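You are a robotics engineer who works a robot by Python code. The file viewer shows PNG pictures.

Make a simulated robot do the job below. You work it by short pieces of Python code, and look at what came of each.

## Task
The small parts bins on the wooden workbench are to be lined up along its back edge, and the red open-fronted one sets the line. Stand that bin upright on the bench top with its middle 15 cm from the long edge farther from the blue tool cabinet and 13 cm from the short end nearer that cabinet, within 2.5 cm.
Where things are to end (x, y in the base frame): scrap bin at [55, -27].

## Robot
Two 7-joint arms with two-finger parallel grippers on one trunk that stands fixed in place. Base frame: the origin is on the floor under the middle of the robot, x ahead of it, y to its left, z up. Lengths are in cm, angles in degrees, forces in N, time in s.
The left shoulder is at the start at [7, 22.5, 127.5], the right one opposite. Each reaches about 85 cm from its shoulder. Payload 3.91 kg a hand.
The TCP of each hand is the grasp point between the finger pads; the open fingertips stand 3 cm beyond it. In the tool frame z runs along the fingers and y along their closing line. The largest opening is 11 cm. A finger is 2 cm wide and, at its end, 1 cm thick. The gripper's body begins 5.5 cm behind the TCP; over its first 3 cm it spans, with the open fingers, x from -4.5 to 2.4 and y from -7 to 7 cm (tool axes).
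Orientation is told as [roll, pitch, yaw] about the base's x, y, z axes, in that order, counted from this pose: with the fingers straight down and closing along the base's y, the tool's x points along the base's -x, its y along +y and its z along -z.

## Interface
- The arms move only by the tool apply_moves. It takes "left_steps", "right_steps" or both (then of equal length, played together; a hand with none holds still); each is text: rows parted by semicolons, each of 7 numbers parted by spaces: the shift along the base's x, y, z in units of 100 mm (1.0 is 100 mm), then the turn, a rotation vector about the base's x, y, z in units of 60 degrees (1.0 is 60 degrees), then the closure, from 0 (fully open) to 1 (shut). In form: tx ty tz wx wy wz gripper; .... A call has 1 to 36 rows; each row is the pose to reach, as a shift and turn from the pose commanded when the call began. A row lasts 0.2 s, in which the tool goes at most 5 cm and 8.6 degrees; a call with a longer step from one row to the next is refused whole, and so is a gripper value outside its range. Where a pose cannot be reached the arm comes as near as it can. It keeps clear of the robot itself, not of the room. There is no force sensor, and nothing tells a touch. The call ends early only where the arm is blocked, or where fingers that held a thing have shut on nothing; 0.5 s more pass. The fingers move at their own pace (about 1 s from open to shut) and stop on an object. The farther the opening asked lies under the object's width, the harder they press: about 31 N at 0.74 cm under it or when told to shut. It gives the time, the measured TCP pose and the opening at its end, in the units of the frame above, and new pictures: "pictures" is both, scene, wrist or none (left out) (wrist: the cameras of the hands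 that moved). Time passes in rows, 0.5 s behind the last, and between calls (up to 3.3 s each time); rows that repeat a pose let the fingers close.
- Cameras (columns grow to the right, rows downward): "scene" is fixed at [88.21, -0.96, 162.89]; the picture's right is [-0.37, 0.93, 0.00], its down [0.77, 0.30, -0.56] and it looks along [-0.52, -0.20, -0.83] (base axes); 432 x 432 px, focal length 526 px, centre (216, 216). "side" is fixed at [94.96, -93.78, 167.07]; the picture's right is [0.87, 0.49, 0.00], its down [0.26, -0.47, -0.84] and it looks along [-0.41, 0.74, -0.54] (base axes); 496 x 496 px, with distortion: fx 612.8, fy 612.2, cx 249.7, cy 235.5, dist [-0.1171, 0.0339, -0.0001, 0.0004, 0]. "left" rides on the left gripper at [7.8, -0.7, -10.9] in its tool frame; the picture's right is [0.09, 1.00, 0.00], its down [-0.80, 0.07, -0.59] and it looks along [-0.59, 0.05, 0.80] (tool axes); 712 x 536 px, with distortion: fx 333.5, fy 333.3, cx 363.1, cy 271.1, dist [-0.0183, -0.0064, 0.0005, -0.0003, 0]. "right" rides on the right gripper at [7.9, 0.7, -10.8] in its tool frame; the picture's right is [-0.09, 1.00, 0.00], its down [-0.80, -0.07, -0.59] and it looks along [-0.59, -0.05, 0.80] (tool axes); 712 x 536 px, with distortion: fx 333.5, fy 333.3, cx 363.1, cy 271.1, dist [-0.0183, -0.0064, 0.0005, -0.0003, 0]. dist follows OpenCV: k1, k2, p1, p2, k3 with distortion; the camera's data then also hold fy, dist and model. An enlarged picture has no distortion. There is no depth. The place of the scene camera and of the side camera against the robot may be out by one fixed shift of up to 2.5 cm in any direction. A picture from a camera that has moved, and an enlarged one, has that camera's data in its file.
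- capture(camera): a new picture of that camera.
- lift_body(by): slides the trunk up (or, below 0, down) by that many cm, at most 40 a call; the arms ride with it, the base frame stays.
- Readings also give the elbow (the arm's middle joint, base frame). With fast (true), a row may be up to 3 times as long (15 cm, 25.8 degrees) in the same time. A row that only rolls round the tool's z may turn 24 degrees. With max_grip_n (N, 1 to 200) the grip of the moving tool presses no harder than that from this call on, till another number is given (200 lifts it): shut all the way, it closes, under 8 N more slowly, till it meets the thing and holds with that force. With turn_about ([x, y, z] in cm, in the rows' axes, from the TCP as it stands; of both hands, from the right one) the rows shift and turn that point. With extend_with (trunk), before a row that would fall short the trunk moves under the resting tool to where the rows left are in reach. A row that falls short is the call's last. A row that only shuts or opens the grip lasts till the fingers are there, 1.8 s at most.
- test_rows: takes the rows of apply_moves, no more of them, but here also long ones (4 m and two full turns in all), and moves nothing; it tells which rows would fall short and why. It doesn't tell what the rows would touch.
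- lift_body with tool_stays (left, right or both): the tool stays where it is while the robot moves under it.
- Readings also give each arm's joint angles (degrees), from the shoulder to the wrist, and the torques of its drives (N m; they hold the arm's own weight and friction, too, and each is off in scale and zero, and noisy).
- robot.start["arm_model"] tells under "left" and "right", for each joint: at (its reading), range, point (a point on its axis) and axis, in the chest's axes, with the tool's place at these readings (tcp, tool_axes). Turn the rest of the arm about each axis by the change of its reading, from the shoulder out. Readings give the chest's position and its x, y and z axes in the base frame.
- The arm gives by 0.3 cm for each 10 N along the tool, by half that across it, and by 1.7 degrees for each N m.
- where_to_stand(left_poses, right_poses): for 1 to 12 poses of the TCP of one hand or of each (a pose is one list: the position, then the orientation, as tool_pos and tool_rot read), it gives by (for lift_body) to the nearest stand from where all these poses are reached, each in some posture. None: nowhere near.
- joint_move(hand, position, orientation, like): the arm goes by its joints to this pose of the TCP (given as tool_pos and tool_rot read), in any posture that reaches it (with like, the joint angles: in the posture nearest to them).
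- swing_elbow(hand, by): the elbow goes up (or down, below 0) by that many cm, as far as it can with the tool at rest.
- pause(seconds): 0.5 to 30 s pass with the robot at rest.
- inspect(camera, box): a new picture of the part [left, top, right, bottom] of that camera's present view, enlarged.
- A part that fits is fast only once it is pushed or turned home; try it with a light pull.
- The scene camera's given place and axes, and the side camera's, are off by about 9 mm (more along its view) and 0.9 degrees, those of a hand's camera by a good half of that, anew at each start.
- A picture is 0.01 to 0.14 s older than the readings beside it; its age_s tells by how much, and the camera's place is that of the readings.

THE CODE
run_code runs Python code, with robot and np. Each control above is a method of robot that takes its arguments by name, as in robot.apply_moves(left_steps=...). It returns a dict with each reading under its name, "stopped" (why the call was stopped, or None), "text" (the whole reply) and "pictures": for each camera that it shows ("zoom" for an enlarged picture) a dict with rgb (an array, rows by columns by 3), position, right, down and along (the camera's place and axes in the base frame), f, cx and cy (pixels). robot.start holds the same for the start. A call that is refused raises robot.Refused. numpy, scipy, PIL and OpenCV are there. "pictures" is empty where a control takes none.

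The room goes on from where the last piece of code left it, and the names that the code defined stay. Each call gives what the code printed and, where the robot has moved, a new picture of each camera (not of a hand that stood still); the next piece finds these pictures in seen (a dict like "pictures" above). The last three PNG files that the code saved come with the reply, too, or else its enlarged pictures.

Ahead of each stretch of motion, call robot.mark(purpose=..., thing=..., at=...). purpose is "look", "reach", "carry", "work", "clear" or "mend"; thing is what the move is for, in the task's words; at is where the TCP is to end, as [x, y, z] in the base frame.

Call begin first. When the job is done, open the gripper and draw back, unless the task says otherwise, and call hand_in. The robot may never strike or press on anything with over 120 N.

Request:
begin()

```text
The code runs in /workdir/runs/start0.
t: 0.0
left_tool_pos: [44.33, -2.26, 120.43]
left_tool_rot: [0.1, 0.0, 0.0]
left_gripper_width: 11.0
left_joint angles: [130.0, 6.9, -103.2, 88.5, -83.7, 39.6, 169.1]
left_joint torques: [13.61, 4.06, 6.53, -4.68, -0.1, -0.07, 0.09]
left_elbow: [30.44, 24.33, 146.25]
right_tool_pos: [41.67, -39.78, 114.71]
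right_tool_rot: [0.1, 0.0, 0.0]
right_gripper_width: 11.02
right_joint angles: [-10.9, 128.2, 11.9, 110.1, -73.5, 34.0, 123.1]
right_joint torques: [10.32, 9.31, 6.54, -3.68, 0.05, -0.06, -0.03]
right_elbow: [12.6, -45.84, 146.02]
trunk travel left (down, up): [-77.0, 17.0]
chest position: [0.45, -0.28, 127.45]
chest axes: [[1.0, 0.0, -0.0036], [0.0, 1.0, 0.0018], [0.0036, -0.0018, 1.0]]
at 0 s; pictures: scene, right, left, side
```

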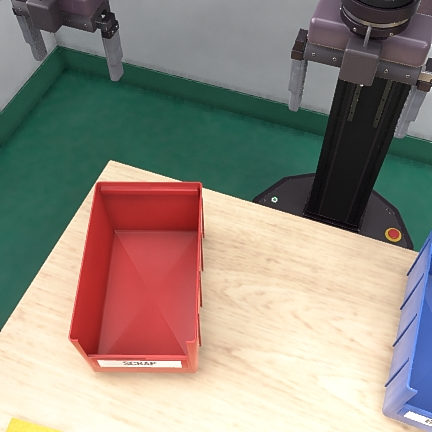

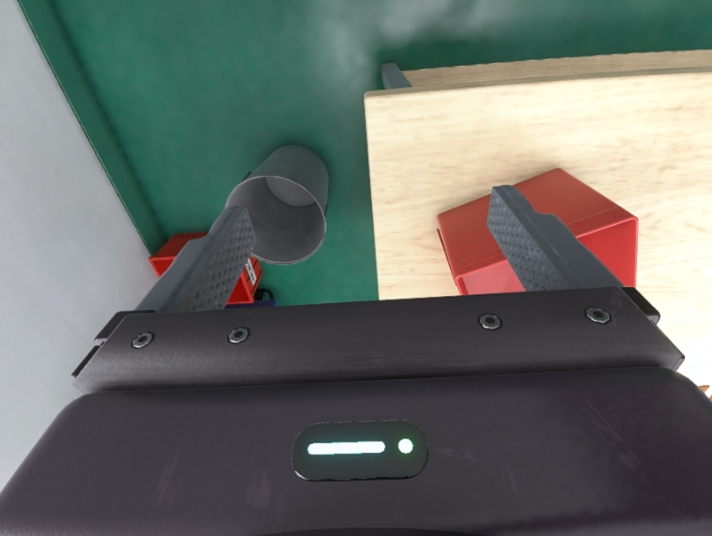

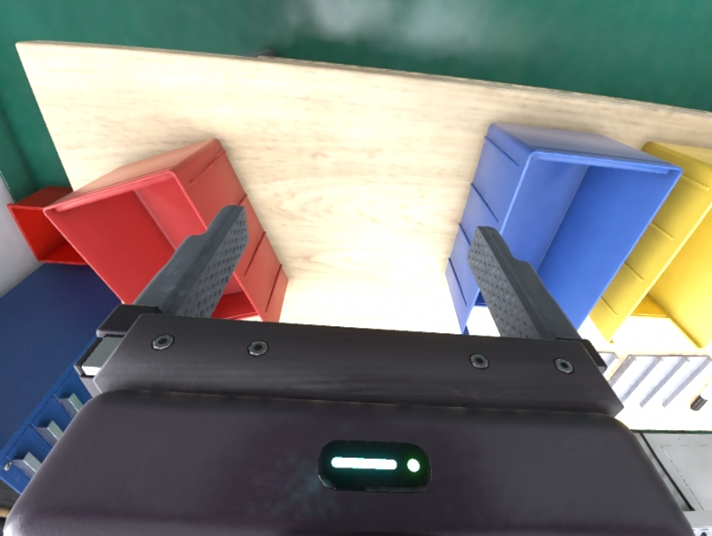

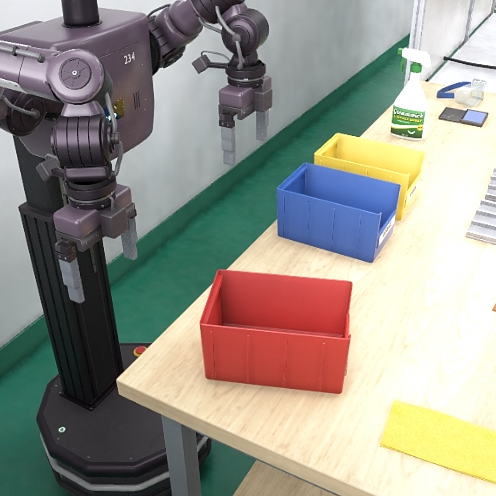

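```python
print(robot.start.keys())
for k,p in robot.start['pictures'].items():
    print(k,{a:b for a,b in p.items() if a!='rgb'})
print(robot.start['arm_model'])
from PIL import Image
def save(p,name): Image.fromarray(np.asarray(p['rgb']).astype(np.uint8)).save(name)
z1=robot.inspect(camera='scene',box=[40,150,280,390])['pictures']['zoom']
z2=robot.inspect(camera='side',box=[180,240,380,440])['pictures']['zoom']
for z in (z1,z2): print({a:b for a,b in z.items() if a!='rgb'}, z['rgb'].shape)
save(z1,'z1.png');save(z2,'z2.png')
```

```text
dict_keys(['stopped', 'text', 't', 'left_tool_pos', 'left_tool_rot', 'left_gripper_width', 'left_joint angles', 'left_joint torques', 'left_elbow', 'right_tool_pos', 'right_tool_rot', 'right_gripper_width', 'right_joint angles', 'right_joint torques', 'right_elbow', 'trunk travel left (down, up)', 'chest position', 'chest axes', 'pictures', 'arm_model'])
scene {'position': array([ 88.21,  -0.96, 162.89]), 'right': array([-0.3662,  0.9305,  0.    ]), 'down': array([ 0.7717,  0.3037, -0.5587]), 'along': array([-0.5199, -0.2046, -0.8294]), 'f': 526.0, 'cx': 216.0, 'cy': 216.0, 'age_s': 0.081}
right {'position': array([ 33.67, -39.02, 125.48]), 'right': array([0.0881, 0.9961, 0.0019]), 'down': array([ 0.8008, -0.0719,  0.5945]), 'along': array([ 0.5923, -0.0509, -0.8041]), 'f': 333.5, 'cx': 363.1, 'cy': 271.1, 'fy': 333.3, 'dist': array([-0.0183, -0.0064,  0.0005, -0.0003,  0.    ]), 'model': 'radial', 'age_s': 0.035}
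left {'position': array([ 36.55,  -2.95, 131.26]), 'right': array([-0.0879,  0.9961,  0.0011]), 'down': array([0.8012, 0.0701, 0.5943]), 'along': array([ 0.5919,  0.0532, -0.8043]), 'f': 333.5, 'cx': 363.1, 'cy': 271.1, 'fy': 333.3, 'dist': array([-0.0183, -0.0064,  0.0005, -0.0003,  0.    ]), 'model': 'radial', 'age_s': 0.014}
side {'position': array([ 94.96, -93.78, 167.07]), 'right': array([0.8723, 0.4889, 0.    ]), 'down': array([ 0.2619, -0.4673, -0.8444]), 'along': array([-0.4128,  0.7366, -0.5357]), 'f': 612.8, 'cx': 249.7, 'cy': 235.5, 'fy': 612.2, 'dist': array([-1.171e-01,  3.390e-02, -1.000e-04,  4.000e-04,  0.000e+00]), 'model': 'radial', 'age_s': 0.07}
{'left': {'at': [129.96, 6.95, -103.24, 88.49, -83.69, 39.64, 169.08], 'range': [[-66.0, 170.0], [-23.0, 147.0], [-147.0, 147.0], [2.0, 144.0], [-84.0, 84.0], [-115.0, 115.0], [-172.0, 172.0]], 'point': [[6.54, 15.73, 0.01], [6.54, 22.73, 0.0], [13.36, 23.83, 5.76], [29.77, 24.46, 19.01], [38.61, -2.68, 18.0], [43.35, -1.79, 12.26], [43.38, -1.81, 6.76]], 'axis': [[0.0, -1.0, 0.0018], [-0.6451, 0.0014, 0.7641], [-0.7585, -0.1221, -0.6401], [0.6068, 0.2259, -0.7621], [-0.752, -0.1475, -0.6424], [-0.1893, 0.9819, -0.0039], [-0.0065, 0.0027, 1.0]], 'slides': [False, False, False, False, False, False, False], 'tcp': [43.47, -1.85, -6.74], 'tool_axes': [[-1.0, 0.0002, -0.0065], [0.0002, 1.0, -0.0027], [0.0065, -0.0027, -1.0]]}, 'right': {'at': [-10.93, 128.24, 11.94, 110.11, -73.47, 34.04, 123.12], 'range': [[-66.0, 170.0], [-23.0, 147.0], [-147.0, 147.0], [2.0, 144.0], [-84.0, 84.0], [-115.0, 115.0], [-172.0, 172.0]], 'point': [[6.54, -15.27, 0.07], [6.54, -22.27, 0.08], [7.57, -29.33, 5.57], [11.97, -45.54, 18.33], [38.28, -35.81, 12.88], [40.61, -39.35, 6.69], [40.65, -39.36, 1.19]], 'axis': [[0.0, -1.0, 0.0018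], [-0.9825, 0.0003, 0.186], [0.1151, -0.7843, 0.6095], [-0.0604, 0.607, 0.7924], [0.4491, -0.6925, 0.5646], [0.8374, 0.5465, 0.0042], [0.0067, -0.0026, -1.0]], 'slides': [False, False, False, False, False, False, False], 'tcp': [40.74, -39.4, -12.31], 'tool_axes': [[-1.0, -0.0002, -0.0067], [-0.0002, 1.0, -0.0026], [0.0067, -0.0026, -1.0]]}}
{'position': array([ 88.21,  -0.96, 162.89]), 'right': array([-0.3662,  0.9305,  0.    ]), 'down': array([ 0.7717,  0.3037, -0.5587]), 'along': array([-0.5199, -0.2046, -0.8294]), 'f': 946.8, 'cx': 316.8, 'cy': 118.8, 'age_s': 0.081} (432, 432, 3)
{'position': array([ 94.96, -93.78, 167.07]), 'right': array([0.8723, 0.4889, 0.    ]), 'down': array([ 0.2619, -0.4673, -0.8444]), 'along': array([-0.4128,  0.7366, -0.5357]), 'f': 1490.0, 'cx': 172.6, 'cy': -11.0, 'age_s': 0.07} (496, 496, 3)
at 0 s; pictures: z1.png, z2.png
```

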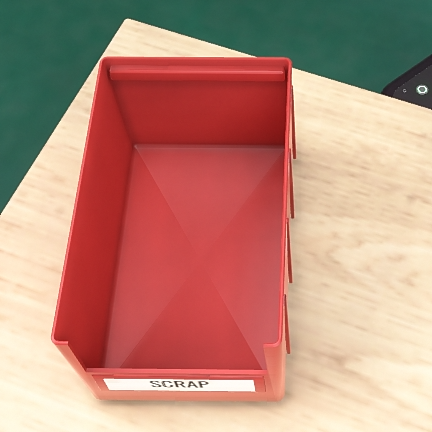

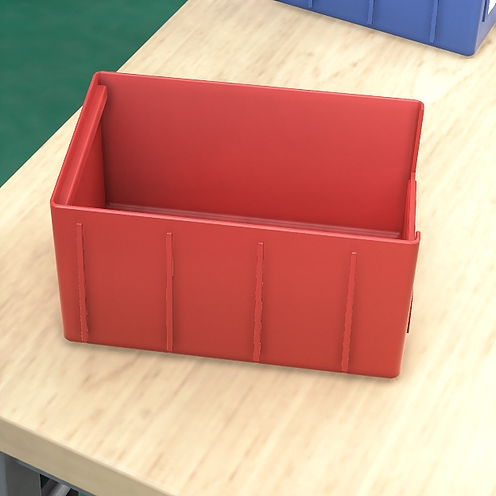

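```python
import cv2
S=robot.start['pictures']
def ray(p,uv):
    u,v=uv
    if 'dist' in p:
        K=np.array([[p['f'],0,p['cx']],[0,p.get('fy',p['f']),p['cy']],[0,0,1]])
        x,y=cv2.undistortPoints(np.array([[[u,v]]],float),K,np.array(p['dist']))[0,0]
    else:
        x=(u-p['cx'])/p['f'];y=(v-p['cy'])/p['f']
    d=x*p['right']+y*p['down']+p['along']
    return np.array(p['position'],float),d/np.linalg.norm(d)
def tri(obs):
    A=np.zeros((3,3));b=np.zeros(3);R=[ray(p,uv) for p,uv in obs]
    for o,d in R:
        M=np.eye(3)-np.outer(d,d);A+=M;b+=M@o
    X=np.linalg.solve(A,b)
    return X.round(2),[round(float(np.linalg.norm(np.cross(X-o,d))),2) for o,d in R]
def onz(p,uv,z):
    o,d=ray(p,uv);return (o+d*(z-o[2])/d[2]).round(2)
def proj(p,X):
    r=np.array(X,float)-p['position'];x=r@p['right']/(r@p['along']);y=r@p['down']/(r@p['along'])
    if 'dist' in p:
        k1,k2,p1,p2,k3=p['dist'];r2=x*x+y*y;s=1+k1*r2+k2*r2*r2+k3*r2**3
        x,y=x*s+2*p1*x*y+p2*(r2+2*x*x),y*s+p1*(r2+2*y*y)+2*p2*x*y
    return np.array([p['f']*x+p['cx'],p.get('fy',p['f'])*y+p['cy']])
zl=robot.inspect(camera='left',box=[0,20,320,340])['pictures']['zoom']
zr=robot.inspect(camera='right',box=[345,40,665,320])['pictures']['zoom']
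zs=robot.inspect(camera='side',box=[90,330,250,490])['pictures']['zoom']
for z in (zl,zr,zs): print({a:b for a,b in z.items() if a!='rgb'}, z['rgb'].shape)
save(zl,'zl.png');save(zr,'zr.png');save(zs,'zs.png')
print(tri([(S['scene'],(111,160)),(S['side'],(117,379)),(S['left'],(16,43)),(S['right'],(365,95))]))
print(tri([(S['left'],(16,43)),(S['right'],(365,95))]))
print(tri([(S['scene'],(111,160)),(S['side'],(117,379))]))
```

```text
{'position': array([ 36.55,  -2.95, 131.26]), 'right': array([-0.0879,  0.9961,  0.0011]), 'down': array([0.8012, 0.0701, 0.5943]), 'along': array([ 0.5919,  0.0532, -0.8043]), 'f': 529.5, 'cx': 625.1, 'cy': 425.7, 'age_s': 0.014} (539, 712, 3)
{'position': array([ 33.67, -39.02, 125.48]), 'right': array([0.0881, 0.9961, 0.0019]), 'down': array([ 0.8008, -0.0719,  0.5945]), 'along': array([ 0.5923, -0.0509, -0.8041]), 'f': 617.6, 'cx': 81.5, 'cy': 446.4, 'age_s': 0.035} (539, 712, 3)
{'position': array([ 94.96, -93.78, 167.07]), 'right': array([0.8723, 0.4889, 0.    ]), 'down': array([ 0.2619, -0.4673, -0.8444]), 'along': array([-0.4128,  0.7366, -0.5357]), 'f': 1817.4, 'cx': 491.2, 'cy': -281.5, 'age_s': 0.07} (496, 496, 3)
(array([ 39.22, -39.65,  90.78]), [0.82, 0.57, 1.24, 0.56])
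(array([ 39.6 , -39.28,  89.93]), [0.63, 0.63])
(array([ 39.02, -40.3 ,  91.19]), [0.06, 0.06])
at 0 s; pictures: zl.png, zr.png, zs.png
```

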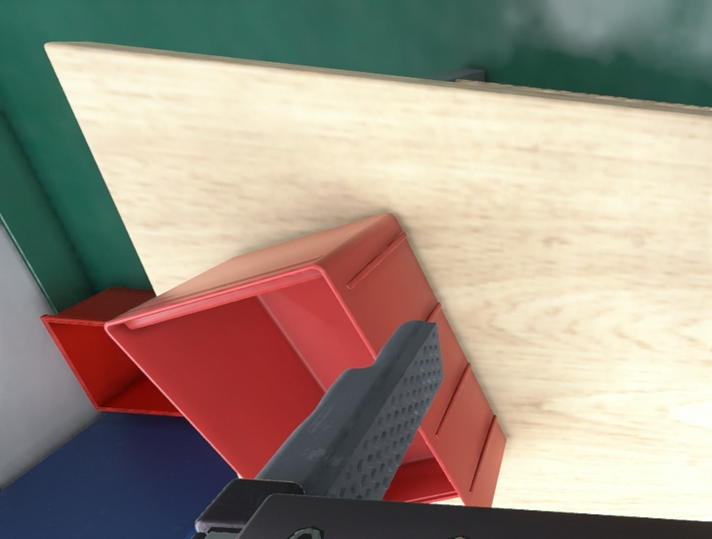

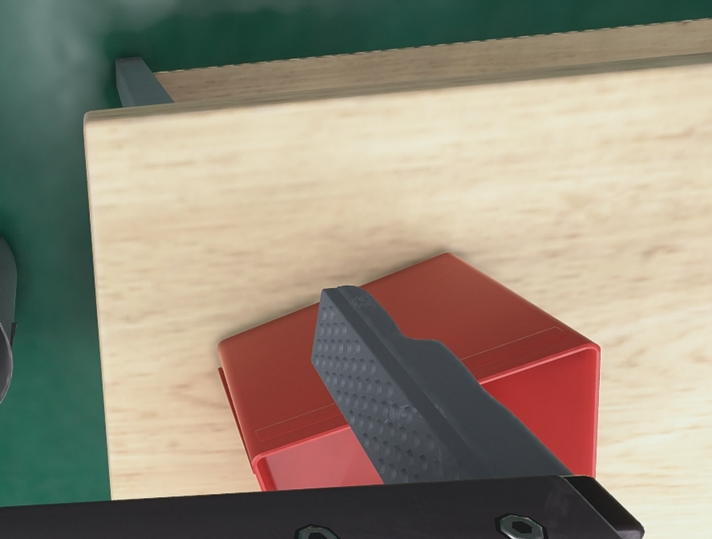

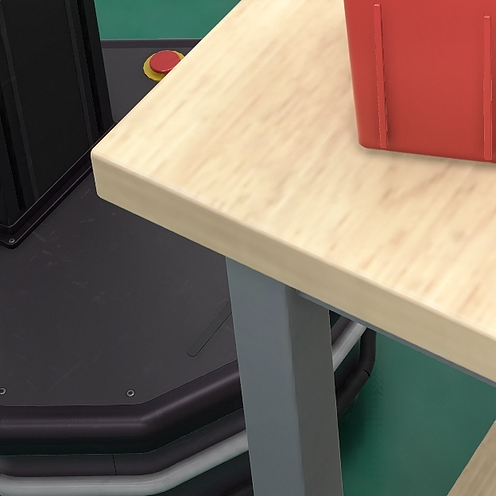

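```python
pts={
 'corner':dict(scene=(z1,(127,18)),side=(zs,(91,150)),left=(zl,(44,45)),right=(zr,(84,119))),
 'rimBR':dict(scene=(z1,(100,56)),side=(z2,(50,205)),left=(zl,(104,324)),right=(zr,(251,457))),
 'rimBL':dict(scene=(z1,(291,57)),side=(z2,(96,71)),left=(zl,(321,262)),right=(zr,(600,343))),
 'rimFR':dict(scene=(z1,(51,343)),side=(z2,(419,244))),
 'rimFL':dict(scene=(z1,(283,345)),side=(z2,(423,100))),
 'footBL':dict(left=(zl,(392,211)),right=(zr,(449,251))),
 'footBR':dict(side=(z2,(64,339)),right=(zr,(217,343))),
 'footFR':dict(side=(z2,(399,378)),scene=(z1,(96,401))),
 'footFL':dict(left=(zl,(507,438)),scene=(z1,(285,402))),
}
for k,o in pts.items():
    print(k,'all',tri(list(o.values())))
    if 'scene' in o and 'side' in o: print('   fixed',tri([o['scene'],o['side']]))
    if 'left' in o and 'right' in o: print('   hands',tri([o['left'],o['right']]))
print('long edge',[onz(S['scene'],uv,91) for uv in [(111,160),(250,201),(417,251)]],[onz(S['side'],uv,91) for uv in [(117,379),(276,220),(388,108)]])
print('short edge',[onz(S['scene'],uv,91) for uv in [(111,160),(0,331)]],[onz(zs,uv,91) for uv in [(91,150),(495,358)]])
a=robot.inspect(camera='side',box=[30,180,170,320])['pictures']['zoom']
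b=robot.inspect(camera='side',box=[190,70,300,180])['pictures']['zoom']
c=robot.inspect(camera='scene',box=[0,0,140,140])['pictures']['zoom']
save(a,'a.png');save(b,'b.png');save(c,'c.png')
for h in ('left','right'):
    P=np.array(robot.start[h+'_tool_pos'])
    for s in (-1,1):
        X=P+[0,s*6,-3]
        print(h,s,X,[proj(p,X).round(1) for p in (a,b,c,S['scene'],S[h])])
```

```text
corner all (array([ 39.25, -39.72,  90.83]), [0.8, 0.64, 1.28, 0.57])
   fixed (array([ 39.  , -40.39,  91.2 ]), [0.02, 0.02])
   hands (array([ 39.66, -39.34,  89.97]), [0.65, 0.65])
rimBR all (array([ 51.97, -32.82, 103.21]), [0.99, 0.3, 1.18, 0.49])
   fixed (array([ 52.07, -33.49, 103.98]), [0.07, 0.07])
   hands (array([ 52.74, -32.49, 102.1 ]), [0.39, 0.39])
rimBL all (array([ 46.94, -19.04, 103.56]), [0.73, 0.28, 1.14, 0.48])
   fixed (array([ 46.81, -19.46, 104.06]), [0.14, 0.14])
   hands (array([ 47.67, -18.57, 102.45]), [0.36, 0.36])
rimFR all (array([ 73.98, -25.14, 103.79]), [0.16, 0.16])
   fixed (array([ 73.98, -25.14, 103.79]), [0.16, 0.16])
rimFL all (array([ 68.71, -11.05, 103.96]), [0.22, 0.22])
   fixed (array([ 68.71, -11.05, 103.96]), [0.22, 0.22])
footBL all (array([ 48.01, -19.01,  90.41]), [0.46, 0.46])
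   hands (array([ 48.01, -19.01,  90.41]), [0.46, 0.46])
footBR all (array([ 51.9 , -32.24,  90.84]), [0.13, 0.13])
footFR all (array([ 73.62, -24.74,  91.31]), [0.11, 0.11])
   fixed (array([ 73.62, -24.74,  91.31]), [0.11, 0.11])
footFL all (array([ 68.34, -11.38,  91.36]), [0.01, 0.01])
long edge [array([ 38.82, -40.43,  91.  ]), array([ 38.23, -14.49,  91.  ]), array([37.73, 13.24, 91.  ])] [array([ 38.96, -40.19,  91.  ]), array([38.46, 20.02, 91.  ]), array([ 37.8 , 107.37,  91.  ])]
short edge [array([ 38.82, -40.43,  91.  ]), array([ 73.04, -40.27,  91.  ])] [array([ 38.88, -40.26,  91.  ]), array([ 65.84, -41.42,  91.  ])]
left -1 [ 44.33  -8.26 117.43] [array([726.3, -19.6]), array([211.2, 464.1]), array([909.3, 386.9]), array([294.7, 125.4]), array([234.2, 220.4])]
left 1 [ 44.33   3.74 117.43] [array([ 833.5, -102.9]), array([349.3, 356.9]), array([1223.6,  474.7]), array([396.5, 153.9]), array([486.4, 239.8])]
right -1 [ 41.67 -45.78 111.71] [array([212. , 448.5]), array([-450.8, 1066.7]), array([138.5, 218.4]), array([44.9, 70.8]), array([238.4, 244.5])]
right 1 [ 41.67 -33.78 111.71] [array([393. , 301.6]), array([-217.8,  877.6]), array([367.9, 284. ]), array([119.2,  92. ]), array([489.2, 225. ])]
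at 0 s; pictures: a.png, b.png, c.png
```

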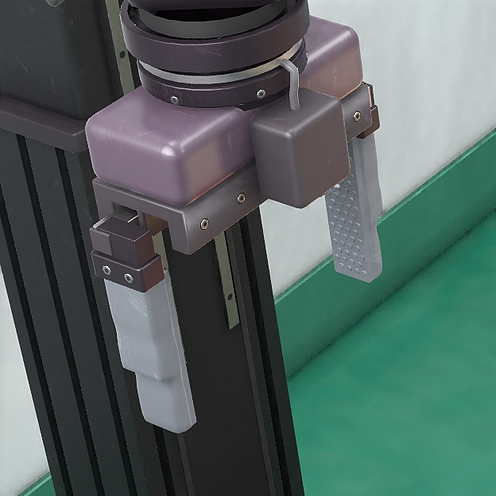

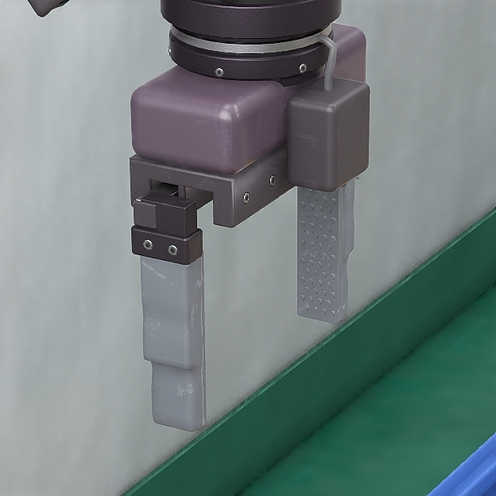

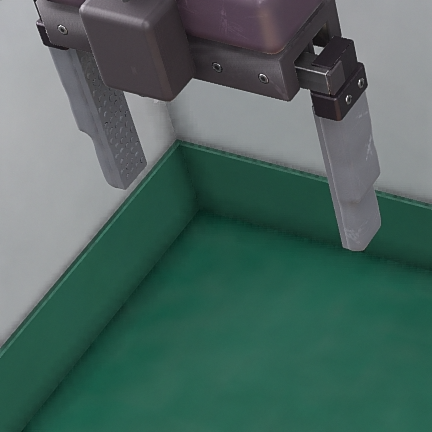

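```python
d=robot.inspect(camera='scene',box=[280,20,432,172])['pictures']['zoom'];save(d,'d.png')
print(tri([(a,(170,423)),(c,(125,178))]),[41.67,-45.78,111.71])
print(tri([(a,(359,272)),(c,(360,238))]),[41.67,-33.78,111.71])
print(tri([(b,(180,421)),(S['scene'],(294,108))]),[44.33,-8.26,117.43])
print(tri([(b,(323,316)),(S['scene'],(400,135))]),[44.33,3.74,117.43])
e=robot.inspect(camera='side',box=[260,120,440,280])['pictures']['zoom'];save(e,'e.png')
f=robot.inspect(camera='left',box=[0,170,240,500])['pictures']['zoom'];save(f,'f.png')
```

```text
(array([ 40.62, -46.68, 113.13]), [0.13, 0.13]) [41.67, -45.78, 111.71]
(array([ 40.54, -34.47, 113.31]), [0.06, 0.06]) [41.67, -33.78, 111.71]
(array([ 43.33,  -8.85, 119.27]), [0.11, 0.11]) [44.33, -8.26, 117.43]
(array([ 43.19,   3.39, 119.25]), [0.0, 0.0]) [44.33, 3.74, 117.43]
at 0 s; pictures: d.png, e.png, f.png
```

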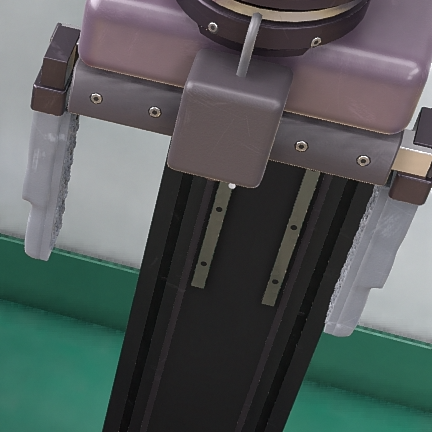

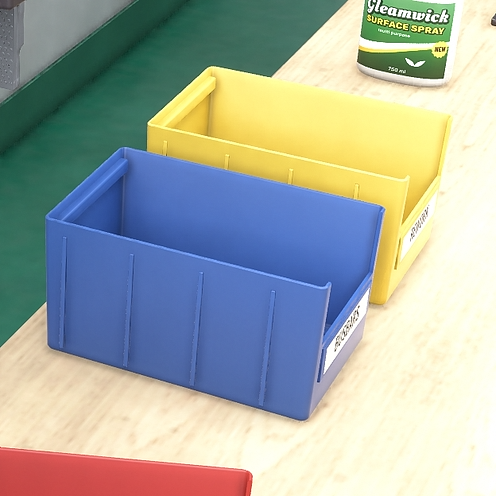

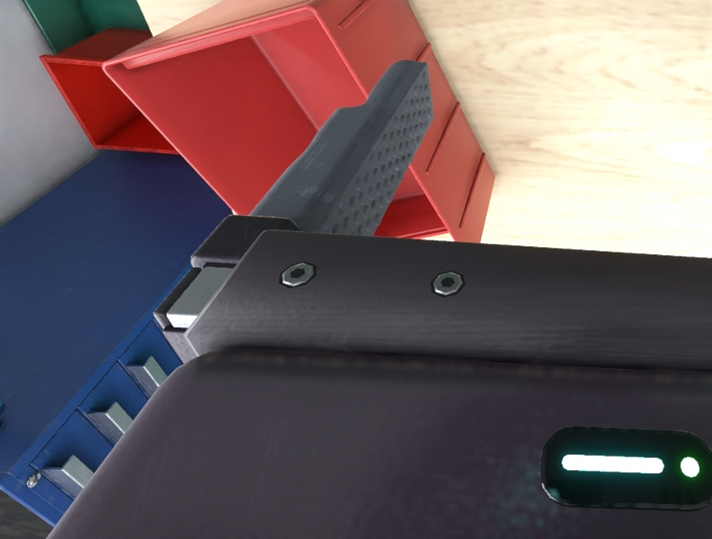

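```python
from scipy.spatial.transform import Rotation as Rot
off=np.array([1.07,0.62,-1.55])
rim={k:tri([pts[k]['scene'],pts[k]['side']])[0]+off for k in ('rimBR','rimBL','rimFR','rimFL')}
C=np.mean(list(rim.values()),0)
u=rim['rimFR']-rim['rimBR']+rim['rimFL']-rim['rimBL'];u[2]=0;u/=np.linalg.norm(u);n=np.array([-u[1],u[0],0])
yaw=np.degrees(np.arctan2(u[1],u[0]));print(C,yaw)
for uv in [(79,226),(168,235),(260,244),(353,254)]:
    o,dd=ray(z2,uv);o=o+off;X=o+dd*((rim['rimBR']-o)@n)/(dd@n);print('rib',((X-C)@u).round(2),X[2].round(2))
G=C-0.8*u-7.35*n;G[2]=100.5;print(G)
P0=np.array(robot.start['right_tool_pos'])
pre=G+[0,0,7]
def fmt(rows): return '; '.join(' '.join('%.4f'%v for v in r) for r in rows)
def ss(t): t=np.clip(t,0,1);return t*t*(3-2*t)
rows=[];N=10
for i in range(1,N+1):
    s=ss(i/N);D=pre-P0
    xy=1-(1-s)**1.25
    rows.append([D[0]*xy/10,D[1]*xy/10,D[2]*s**2/10,0,0,yaw*s/60,0.55*s])
print(robot.test_rows(right_steps=fmt(rows+[[*((G-P0)/10),0,0,yaw/60,.55],[*((np.array([54.2,-34.35,100.5])-P0)/10),0,0,0,.55]]))['text'])
```

```text
[ 61.4625 -21.665  102.3975] 20.93490439421303
rib -9.88 100.84
rib -4.05 100.82
rib 1.89 100.83
rib 7.8 100.77
[ 63.34151722 -28.81564992 100.5       ]
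right hand would fall short: row 7, 8, 9, 10, 11, 12 (row 7: joint 2, 5 at its end (1 is at the shoulder); short by 0.9 cm and 1.0 degrees; another posture of the arm reaches the last pose; with extend_with the robot looks for a place from which the rows are in reach)
at 0 s; pictures: scene, side
```

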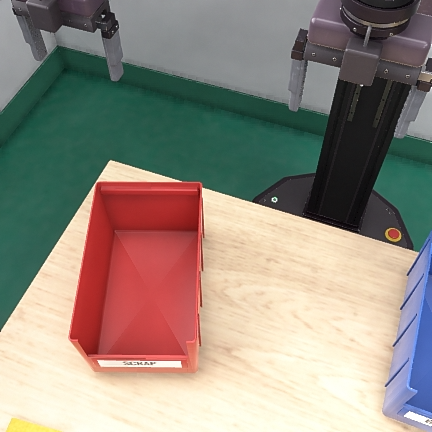

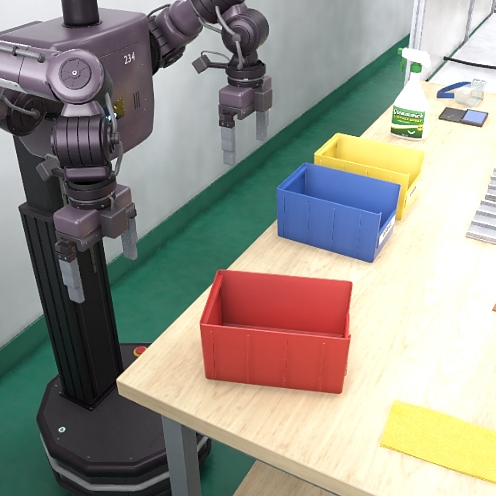

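```python
def plan(hand,side,lean,along=-1.05):
    P0=np.array(robot.start[hand+'_tool_pos'])
    G=C+along*u+side*7.35*n;G[2]=100.5
    E=np.array([55+along,-27+side*7.35,100.5])
    Rg=Rot.from_euler('xyz',[0,-lean,yaw],degrees=True);Re=Rot.from_euler('xyz',[0,-lean,0],degrees=True)
    r=lambda P,R:[*((P-P0)/10),*(R.as_rotvec(degrees=True)/60),.55]
    rows=[r(G+[0,0,7],Rg),r(G,Rg),r(G+[0,0,3],Rg),r(E+[0,0,3],Re),r(E,Re),r(E+[0,0,13],Re)]
    return robot.test_rows(**{hand+'_steps':fmt(rows)})['text']
for hand,side in (('right',-1),('right',1),('left',1)):
    for lean in (0,10,20,30):
        print(hand,side,lean,plan(hand,side,lean))
```

```text
right -1 0 right hand would fall short: row 1, 2, 3, 4 (row 1: joint 1, 2, 5 at its end (1 is at the shoulder); short by 3.6 cm and 3.0 degrees; another posture of the arm reaches the last pose; with extend_with the robot looks for a place from which the rows are in reach)
right -1 10 right hand would fall short: row 2 (row 2: joint 1, 2 at its end (1 is at the shoulder); short by 1.1 cm and 0.0 degrees; another posture of the arm reaches the last pose; with extend_with the robot looks for a place from which the rows are in reach)
right -1 20 every row is in reach
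right -1 30 every row is in reach
right 1 0 right hand would fall short: row 1, 2, 3, 4, 5, 6 (row 1: joint 1, 2, 5 at its end (1 is at the shoulder); short by 5.8 cm and 4.0 degrees; another posture of the arm reaches the last pose; with extend_with the robot looks for a place from which the rows are in reach)
right 1 10 right hand would fall short: row 1, 2, 3, 4 (row 1: joint 1, 2 at its end (1 is at the shoulder); short by 1.8 cm and 1.0 degrees; another posture of the arm reaches the last pose; with extend_with the robot looks for a place from which the rows are in reach)
right 1 20 every row is in reach
right 1 30 every row is in reach
left 1 0 left hand would fall short: row 1, 2, 3, 4, 5, 6 (row 1: the arm would meet the robot's body; short by 8.4 cm and 8.0 degrees; no clear posture reaches the last pose from here; it does with the tool turned by [-30.0, 0.0, 0.0] degrees about the base axes; with extend_with the robot looks for a place from which the rows are in reach)
left 1 10 left hand would fall short: row 1, 2, 3, 4, 5, 6 (row 1: the arm would meet the robot's body; short by 6.8 cm and 7.0 degrees; no clear posture reaches the last pose from here; it does with the tool turned by [-15.0, 0.0, -3.0] degrees about the base axes; with extend_with the robot looks for a place from which the rows are in reach)
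left 1 20 left hand would fall short: row 1, 2, 3, 4, 5, 6 (row 1: joint 5, 7 at its end (1 is at the shoulder); short by 15.9 cm and 20.0 degrees; no clear posture reaches the last pose from here; it does with the tool turned by [-14.0, 0.0, -5.0] degrees about the base axes; with extend_with the robot looks for a place from which the rows are in reach)
left 1 30 left hand would fall short: row 1, 2, 3, 4, 5, 6 (row 1: joint 5, 7 at its end (1 is at the shoulder); short by 18.2 cm and 30.0 degrees; no clear posture reaches the last pose from here; it does with the tool turned by [-13.0, 0.0, -8.0] degrees about the base axes; with extend_with the robot looks for a place from which the rows are in reach)
at 0 s; pictures: scene, side
```

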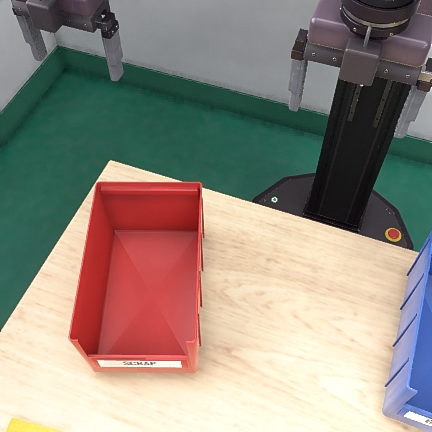

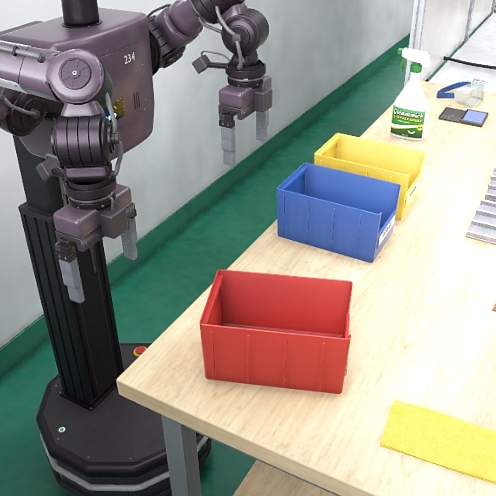

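```python
lean=20;al=-1.4
G=C+al*u-7.35*n;G[2]=100.6
Rg=Rot.from_euler('xyz',[0,-lean,yaw],degrees=True);Re=Rot.from_euler('xyz',[0,-lean,0],degrees=True)
tz=Rg.apply([0,0,-1]);pre=G-7.5*tz
rows=[];N=10;D=pre-P0;rv=Rg.as_rotvec(degrees=True)
for i in range(1,N+1):
    s=ss(i/N)
    rows.append([D[0]*s/10,D[1]*s/10,D[2]*s**1.6/10,*(rv*s/60),0.55*s])
t=robot.test_rows(right_steps=fmt(rows+[[*((G-P0)/10),*(rv/60),.55]]))['text'];print(t)
if 'every row' in t:
    robot.mark(purpose='reach',thing='red open-fronted scrap bin',at=G.round(1).tolist())
    r=robot.apply_moves(right_steps=fmt(rows));print(r['text'],pre)
```

```text
every row is in reach
t: 3.1
left_tool_pos: [44.33, -2.3, 120.44]
left_tool_rot: [0.1, 0.1, 0.0]
left_gripper_width: 11.0
left_joint angles: [130.0, 6.8, -103.1, 88.5, -83.8, 39.7, 169.1]
left_joint torques: [13.56, 4.16, 6.26, -4.16, -0.08, -0.1, 0.07]
left_elbow: [30.26, 24.19, 146.46]
right_tool_pos: [60.2, -29.99, 107.67]
right_tool_rot: [0.4, -19.7, 21.0]
right_gripper_width: 5.11
right_joint angles: [-46.0, 138.5, 31.0, 92.1, -42.3, 22.0, 119.4]
right_joint torques: [16.95, 4.53, 7.08, -3.99, 0.59, -0.19, -0.05]
right_elbow: [24.81, -41.87, 142.17]
right joints allow a turn about the tool's z of: [60.0, -300.0]
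trunk travel left (down, up): [-77.0, 17.0]
chest position: [0.55, -0.28, 127.46]
chest axes: [[1.0, 0.0, -0.0044], [0.0, 1.0, 0.0015], [0.0044, -0.0015, 1.0]] [ 60.38530733 -29.94658071 107.64769466]
at 3 s; pictures: scene, right, side
```

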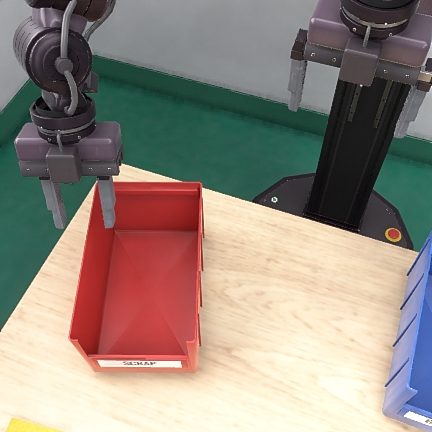

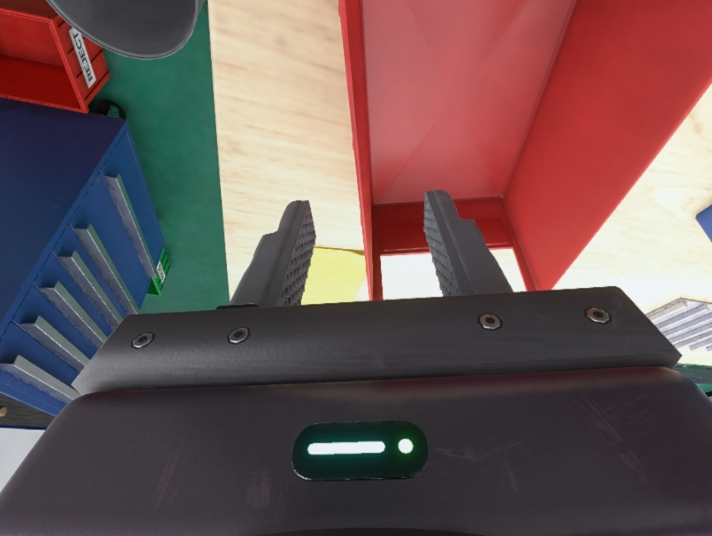

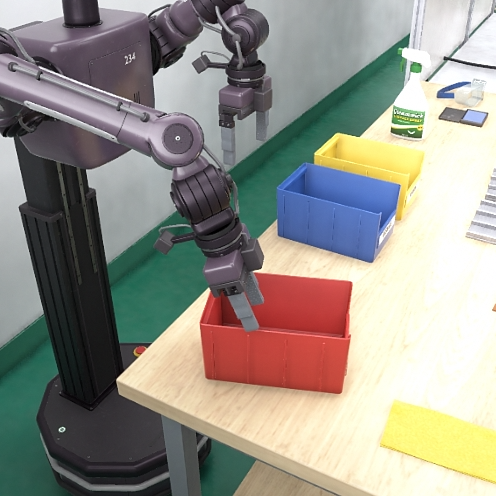

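```python
p=seen['right']
z=robot.inspect(camera='right',box=[270,140,470,290])['pictures']['zoom'];save(z,'z.png')
Pn=np.array(r['right_tool_pos']);Rn=Rot.from_euler('xyz',r['right_tool_rot'],degrees=True)
for s in (-1,1): print('tip',proj(z,Pn+Rn.apply([-1,s*2.555,-3])).round(1))
for k in (-6,-4,-2,0): print('rim',proj(z,C+k*u-7.35*n).round(1))
```

```text
tip [114.4 266. ]
tip [509.3 234.2]
rim [287.5  19.9]
rim [303.6 144.5]
rim [316.7 246.2]
rim [327.6 330.8]
at 3 s; pictures: z.png
```

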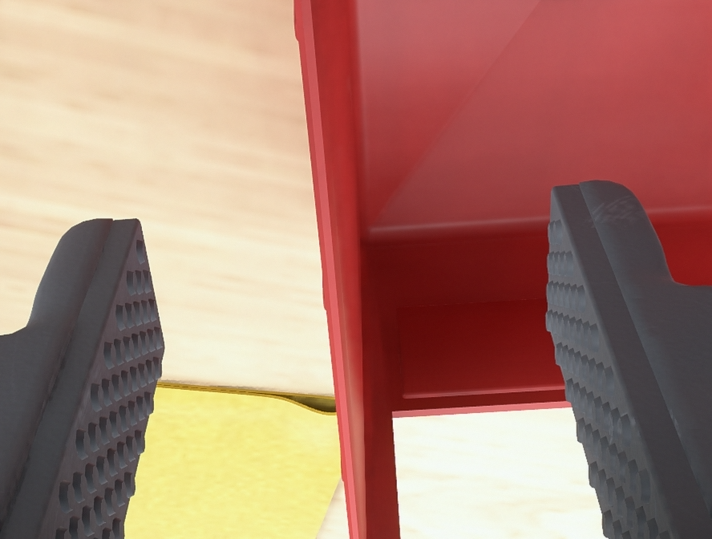

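```python
G2=G-0.25*n
D=G2-pre;rows=[];N=5
for i in range(1,N+1):
    s=ss(i/N);rows.append([*(D*s/10),0,0,0,0.55+0.15*s])
rows+= [[*(D/10),0,0,0,1]]
robot.mark(purpose='reach',thing='red open-fronted scrap bin',at=G2.round(1).tolist())
r=robot.apply_moves(right_steps=fmt(rows));print(r['text'],G2)
y1=robot.inspect(camera='scene',box=[40,150,280,390])['pictures']['zoom']
y2=robot.inspect(camera='side',box=[180,240,380,440])['pictures']['zoom']
save(y1,'y1.png');save(y2,'y2.png')
```

```text
t: 5.4
left_tool_pos: [44.24, -2.26, 120.37]
left_tool_rot: [0.1, 0.1, 0.0]
left_gripper_width: 11.0
left_joint angles: [130.0, 6.8, -103.1, 88.5, -83.8, 39.7, 169.2]
left_joint torques: [13.98, 3.71, 6.25, -4.24, -0.12, -0.07, 0.1]
left_elbow: [30.59, 23.98, 146.51]
right_tool_pos: [62.83, -29.2, 100.85]
right_tool_rot: [0.9, -19.9, 20.5]
right_gripper_width: 0.3
right_joint angles: [-58.6, 142.3, 32.4, 84.5, -35.1, 19.3, 120.1]
right_joint torques: [16.73, 3.45, 6.11, -3.47, 0.43, -0.36, -0.2]
right_elbow: [28.47, -39.81, 138.6]
right joints allow a turn about the tool's z of: [60.0, -290.0]
trunk travel left (down, up): [-77.0, 17.0]
chest position: [0.57, -0.29, 127.46]
chest axes: [[1.0, 0.0, -0.0046], [0.0, 1.0, 0.0016], [0.0046, -0.0016, 1.0]] [ 62.87045179 -29.26353089 100.6       ]
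at 5 s; pictures: scene, right, side, y1.png, y2.png
```

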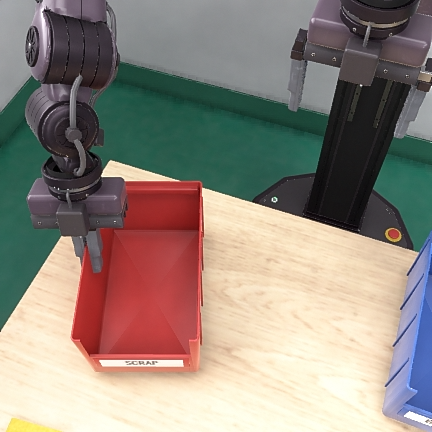

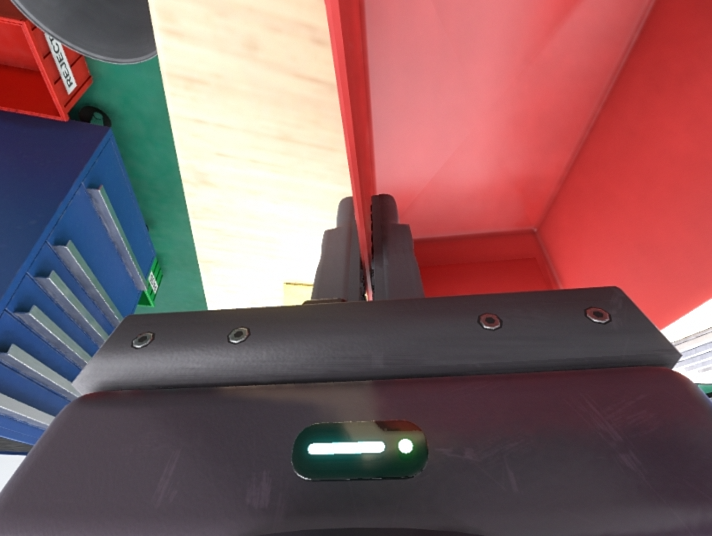

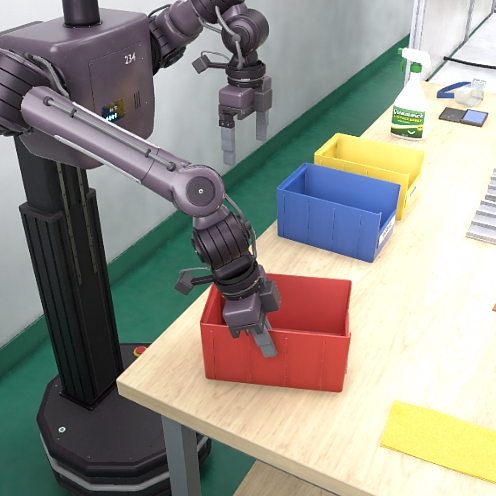

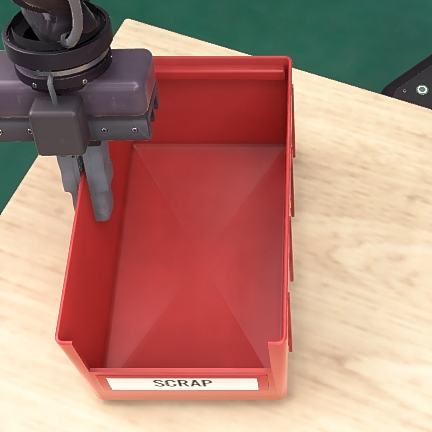

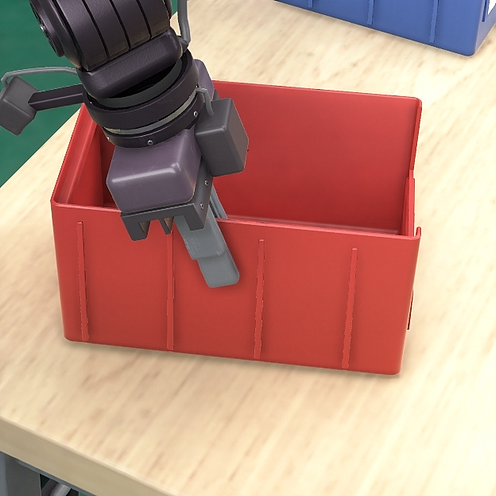

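```python
Pn=np.array(r['right_tool_pos']);C2=np.array([61.35,-21.45,Pn[2]]);turn=-21.4
rel=Rot.from_euler('z',turn,degrees=True).apply(C2-Pn)
E=np.array([55,-27,100.6])-rel;print(E)
D=E-G2;rows=[];N=16
for i in range(1,N+1):
    s=ss((i-2)/10);h=3*(ss(i/4)-ss((i-10)/6))
    rows.append([D[0]*s/10,D[1]*s/10,h/10,0,0,turn*s/60,1])
t=robot.test_rows(right_steps=fmt(rows))['text'];print(t)
if 'every row' in t:
    robot.mark(purpose='carry',thing='red open-fronted scrap bin',at=E.round(1).tolist())
    r=robot.apply_moves(right_steps=fmt(rows));print(r['text'])
    y1=robot.inspect(camera='scene',box=[20,120,260,360])['pictures']['zoom']
    y2=robot.inspect(camera='side',box=[140,250,340,450])['pictures']['zoom']
    save(y1,'y1.png');save(y2,'y2.png')
```

```text
[ 53.55016753 -34.75570021 100.6       ]
every row is in reach
t: 8.8
left_tool_pos: [44.21, -2.39, 120.43]
left_tool_rot: [0.1, 0.1, 0.0]
left_gripper_width: 11.0
left_joint angles: [130.0, 6.9, -103.1, 88.5, -83.8, 39.7, 169.1]
left_joint torques: [13.42, 4.27, 6.03, -4.86, -0.04, -0.04, 0.0]
left_elbow: [30.28, 24.38, 146.43]
right_tool_pos: [53.16, -34.83, 100.86]
right_tool_rot: [1.1, -20.1, -0.9]
right_gripper_width: 0.3
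right_joint angles: [-45.1, 125.0, 26.4, 106.0, -44.8, 3.1, 134.9]
right_joint torques: [13.21, 6.47, 7.64, -2.19, 0.65, -0.1, -0.07]
right_elbow: [20.87, -46.48, 138.84]
right joints allow a turn about the tool's z of: [40.0, -320.0]
trunk travel left (down, up): [-77.0, 17.0]
chest position: [0.47, -0.25, 127.46]
chest axes: [[1.0, -0.0001, -0.0038], [0.0001, 1.0, 0.0021], [0.0038, -0.0021, 1.0]]
at 9 s; pictures: scene, right, side, y1.png, y2.png
```

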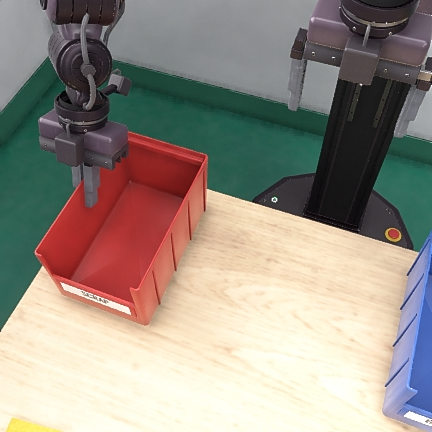

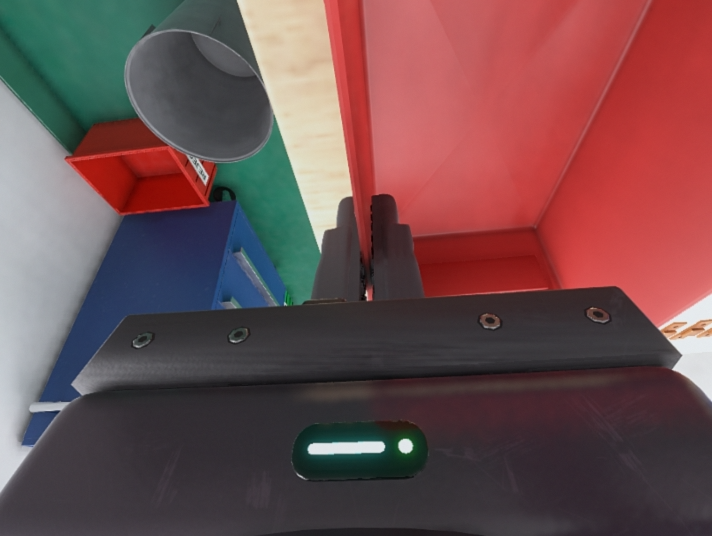

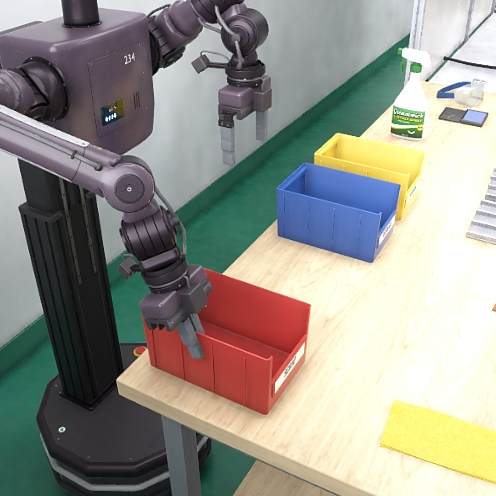

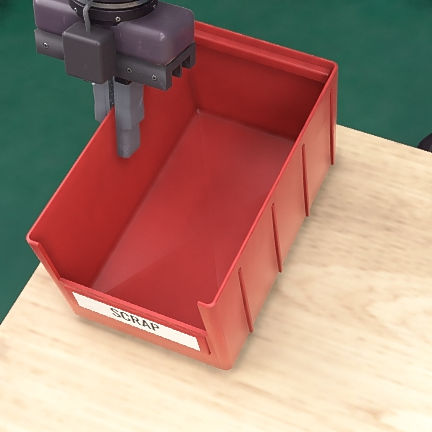

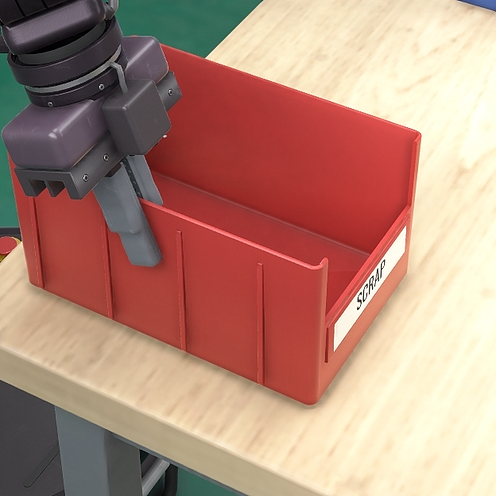

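```python
FR=tri([(y1,(26,240)),(y2,(324,267))]);FL=tri([(y1,(213,307)),(y2,(421,132))])
print(FR[0]+off,FR[1],FL[0]+off,FL[1])
BL=onz(y1,(338,63),104.05)+off;print(BL,'centre',(BL+FR[0]+off)/2)
print('feet',onz(y2,(313,408),91.3)+off,onz(y2,(28,282),91.3)+off,onz(y1,(230,371),91.3)+off)
```

```text
[ 66.53 -34.42 102.52] [0.16, 0.16] [ 66.26 -19.72 102.38] [0.11, 0.11]
[ 42.82 -19.91 102.5 ] centre [ 54.675 -27.165 102.51 ]
feet [ 66.11 -34.36  89.75] [ 43.09 -34.21  89.75] [ 65.76 -20.14  89.75]
at 9 s; pictures: none, as the robot has not moved
```

```python
D=np.array([-5.5,0,15.0])
rows=[[0,0,0,0,0,0,0.55]];N=7
for i in range(1,N+1):
    s=ss(i/N);rows.append([*(D*s/10),0,0,0,0.55*(1-s)])
t=robot.test_rows(right_steps=fmt(rows))['text'];print(t)
if 'every row' in t:
    robot.mark(purpose='clear',thing='red open-fronted scrap bin',at=(E+D).round(1).tolist())
    r=robot.apply_moves(right_steps=fmt(rows));print(r['text'])
    y1=robot.inspect(camera='scene',box=[20,110,260,350])['pictures']['zoom']
    y2=robot.inspect(camera='side',box=[105,235,325,455])['pictures']['zoom']
    y3=robot.inspect(camera='left',box=[0,20,320,340])['pictures']['zoom']
    save(y1,'y1.png');save(y2,'y2.png');save(y3,'y3.png')
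```

```text
every row is in reach
t: 11.4
left_tool_pos: [44.25, -2.36, 120.4]
left_tool_rot: [0.1, 0.1, 0.0]
left_gripper_width: 11.0
left_joint angles: [130.0, 6.8, -103.3, 88.3, -83.8, 39.8, 169.0]
left_joint torques: [13.68, 3.72, 6.36, -4.35, -0.12, -0.11, 0.11]
left_elbow: [30.06, 24.21, 146.31]
right_tool_pos: [47.85, -34.62, 115.68]
right_tool_rot: [0.3, -20.1, -0.3]
right_gripper_width: 10.99
right_joint angles: [-15.9, 119.0, 26.8, 116.4, -68.0, 14.9, 135.0]
right_joint torques: [10.64, 8.32, 7.41, -3.49, 0.46, -0.21, -0.09]
right_elbow: [12.68, -48.29, 141.93]
right joints allow a turn about the tool's z of: [40.0, -320.0]
trunk travel left (down, up): [-77.0, 17.0]
chest position: [0.44, -0.21, 127.45]
chest axes: [[1.0, 0.0, -0.0035], [0.0, 1.0, 0.0018], [0.0035, -0.0018, 1.0]]
at 11 s; pictures: scene, right, side, y1.png, y2.png, y3.png
```

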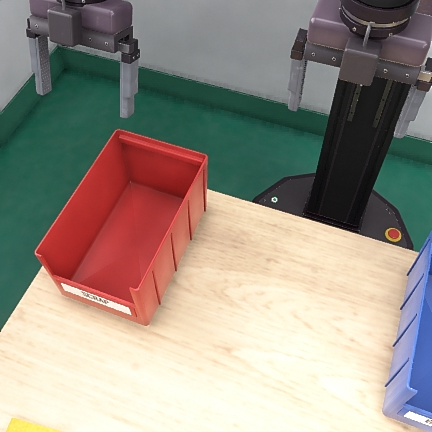

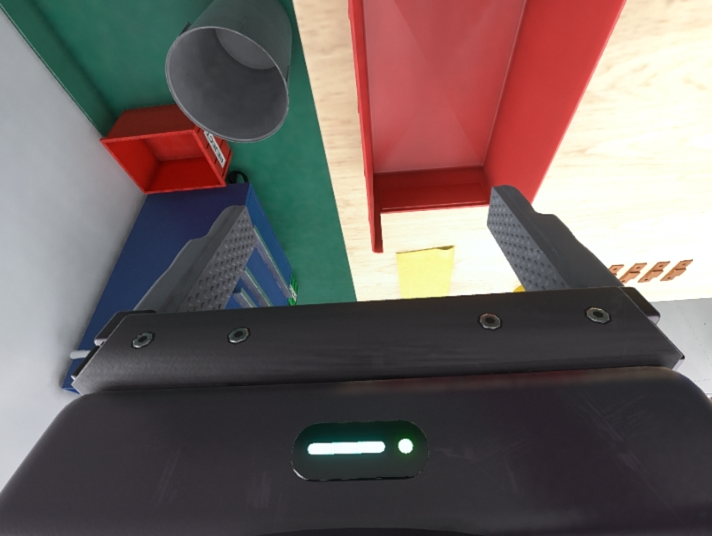

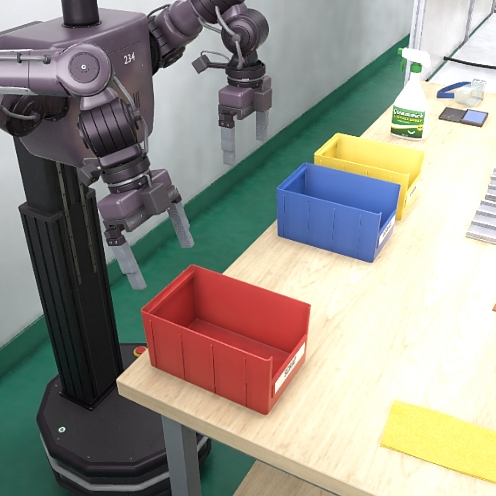

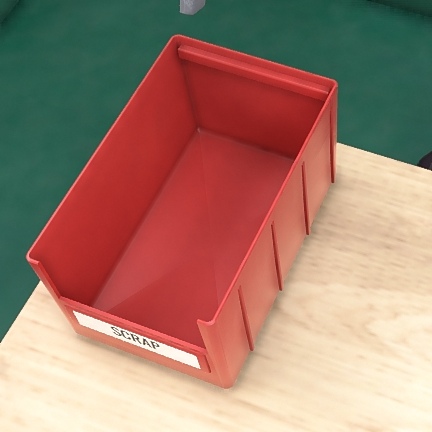

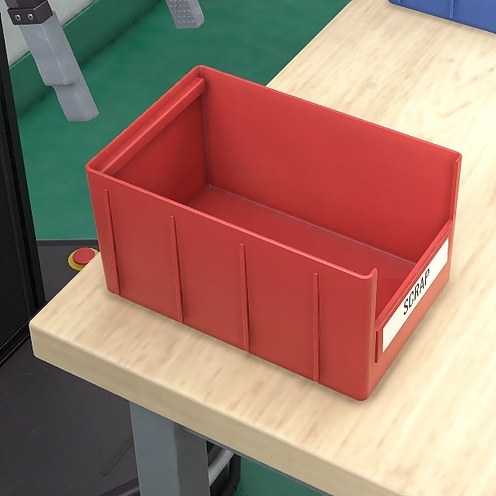

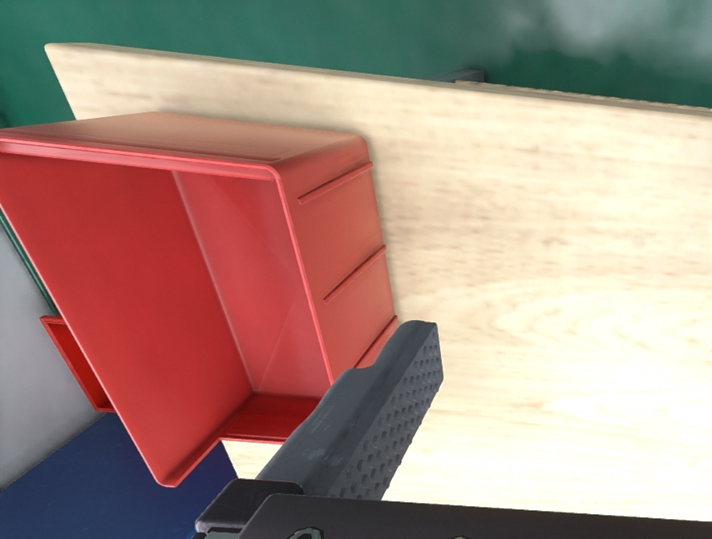

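```python
q=[tri([(y1,a_),(y2,b_)])[0] for a_,b_ in [((175,34),(85,167)),((338,81),(199,64)),((26,259),(372,278)),((213,325),(462,153))]]
m=np.mean(q,0);cor=tri([pts['corner']['scene'],pts['corner']['side']])[0]
print(np.array(q)+off,'middle',m+off,'from edges',m-cor)
```

```text
[[ 42.99 -34.71 102.37]
 [ 43.   -19.87 102.55]
 [ 66.48 -34.51 102.3 ]
 [ 66.28 -19.72 102.38]] middle [ 54.6875 -27.2025 102.4   ] from edges [14.6175 12.5675 12.75  ]
at 11 s; pictures: none, as the robot has not moved
```

Request:
hand_in()

```text
Handed in.
```

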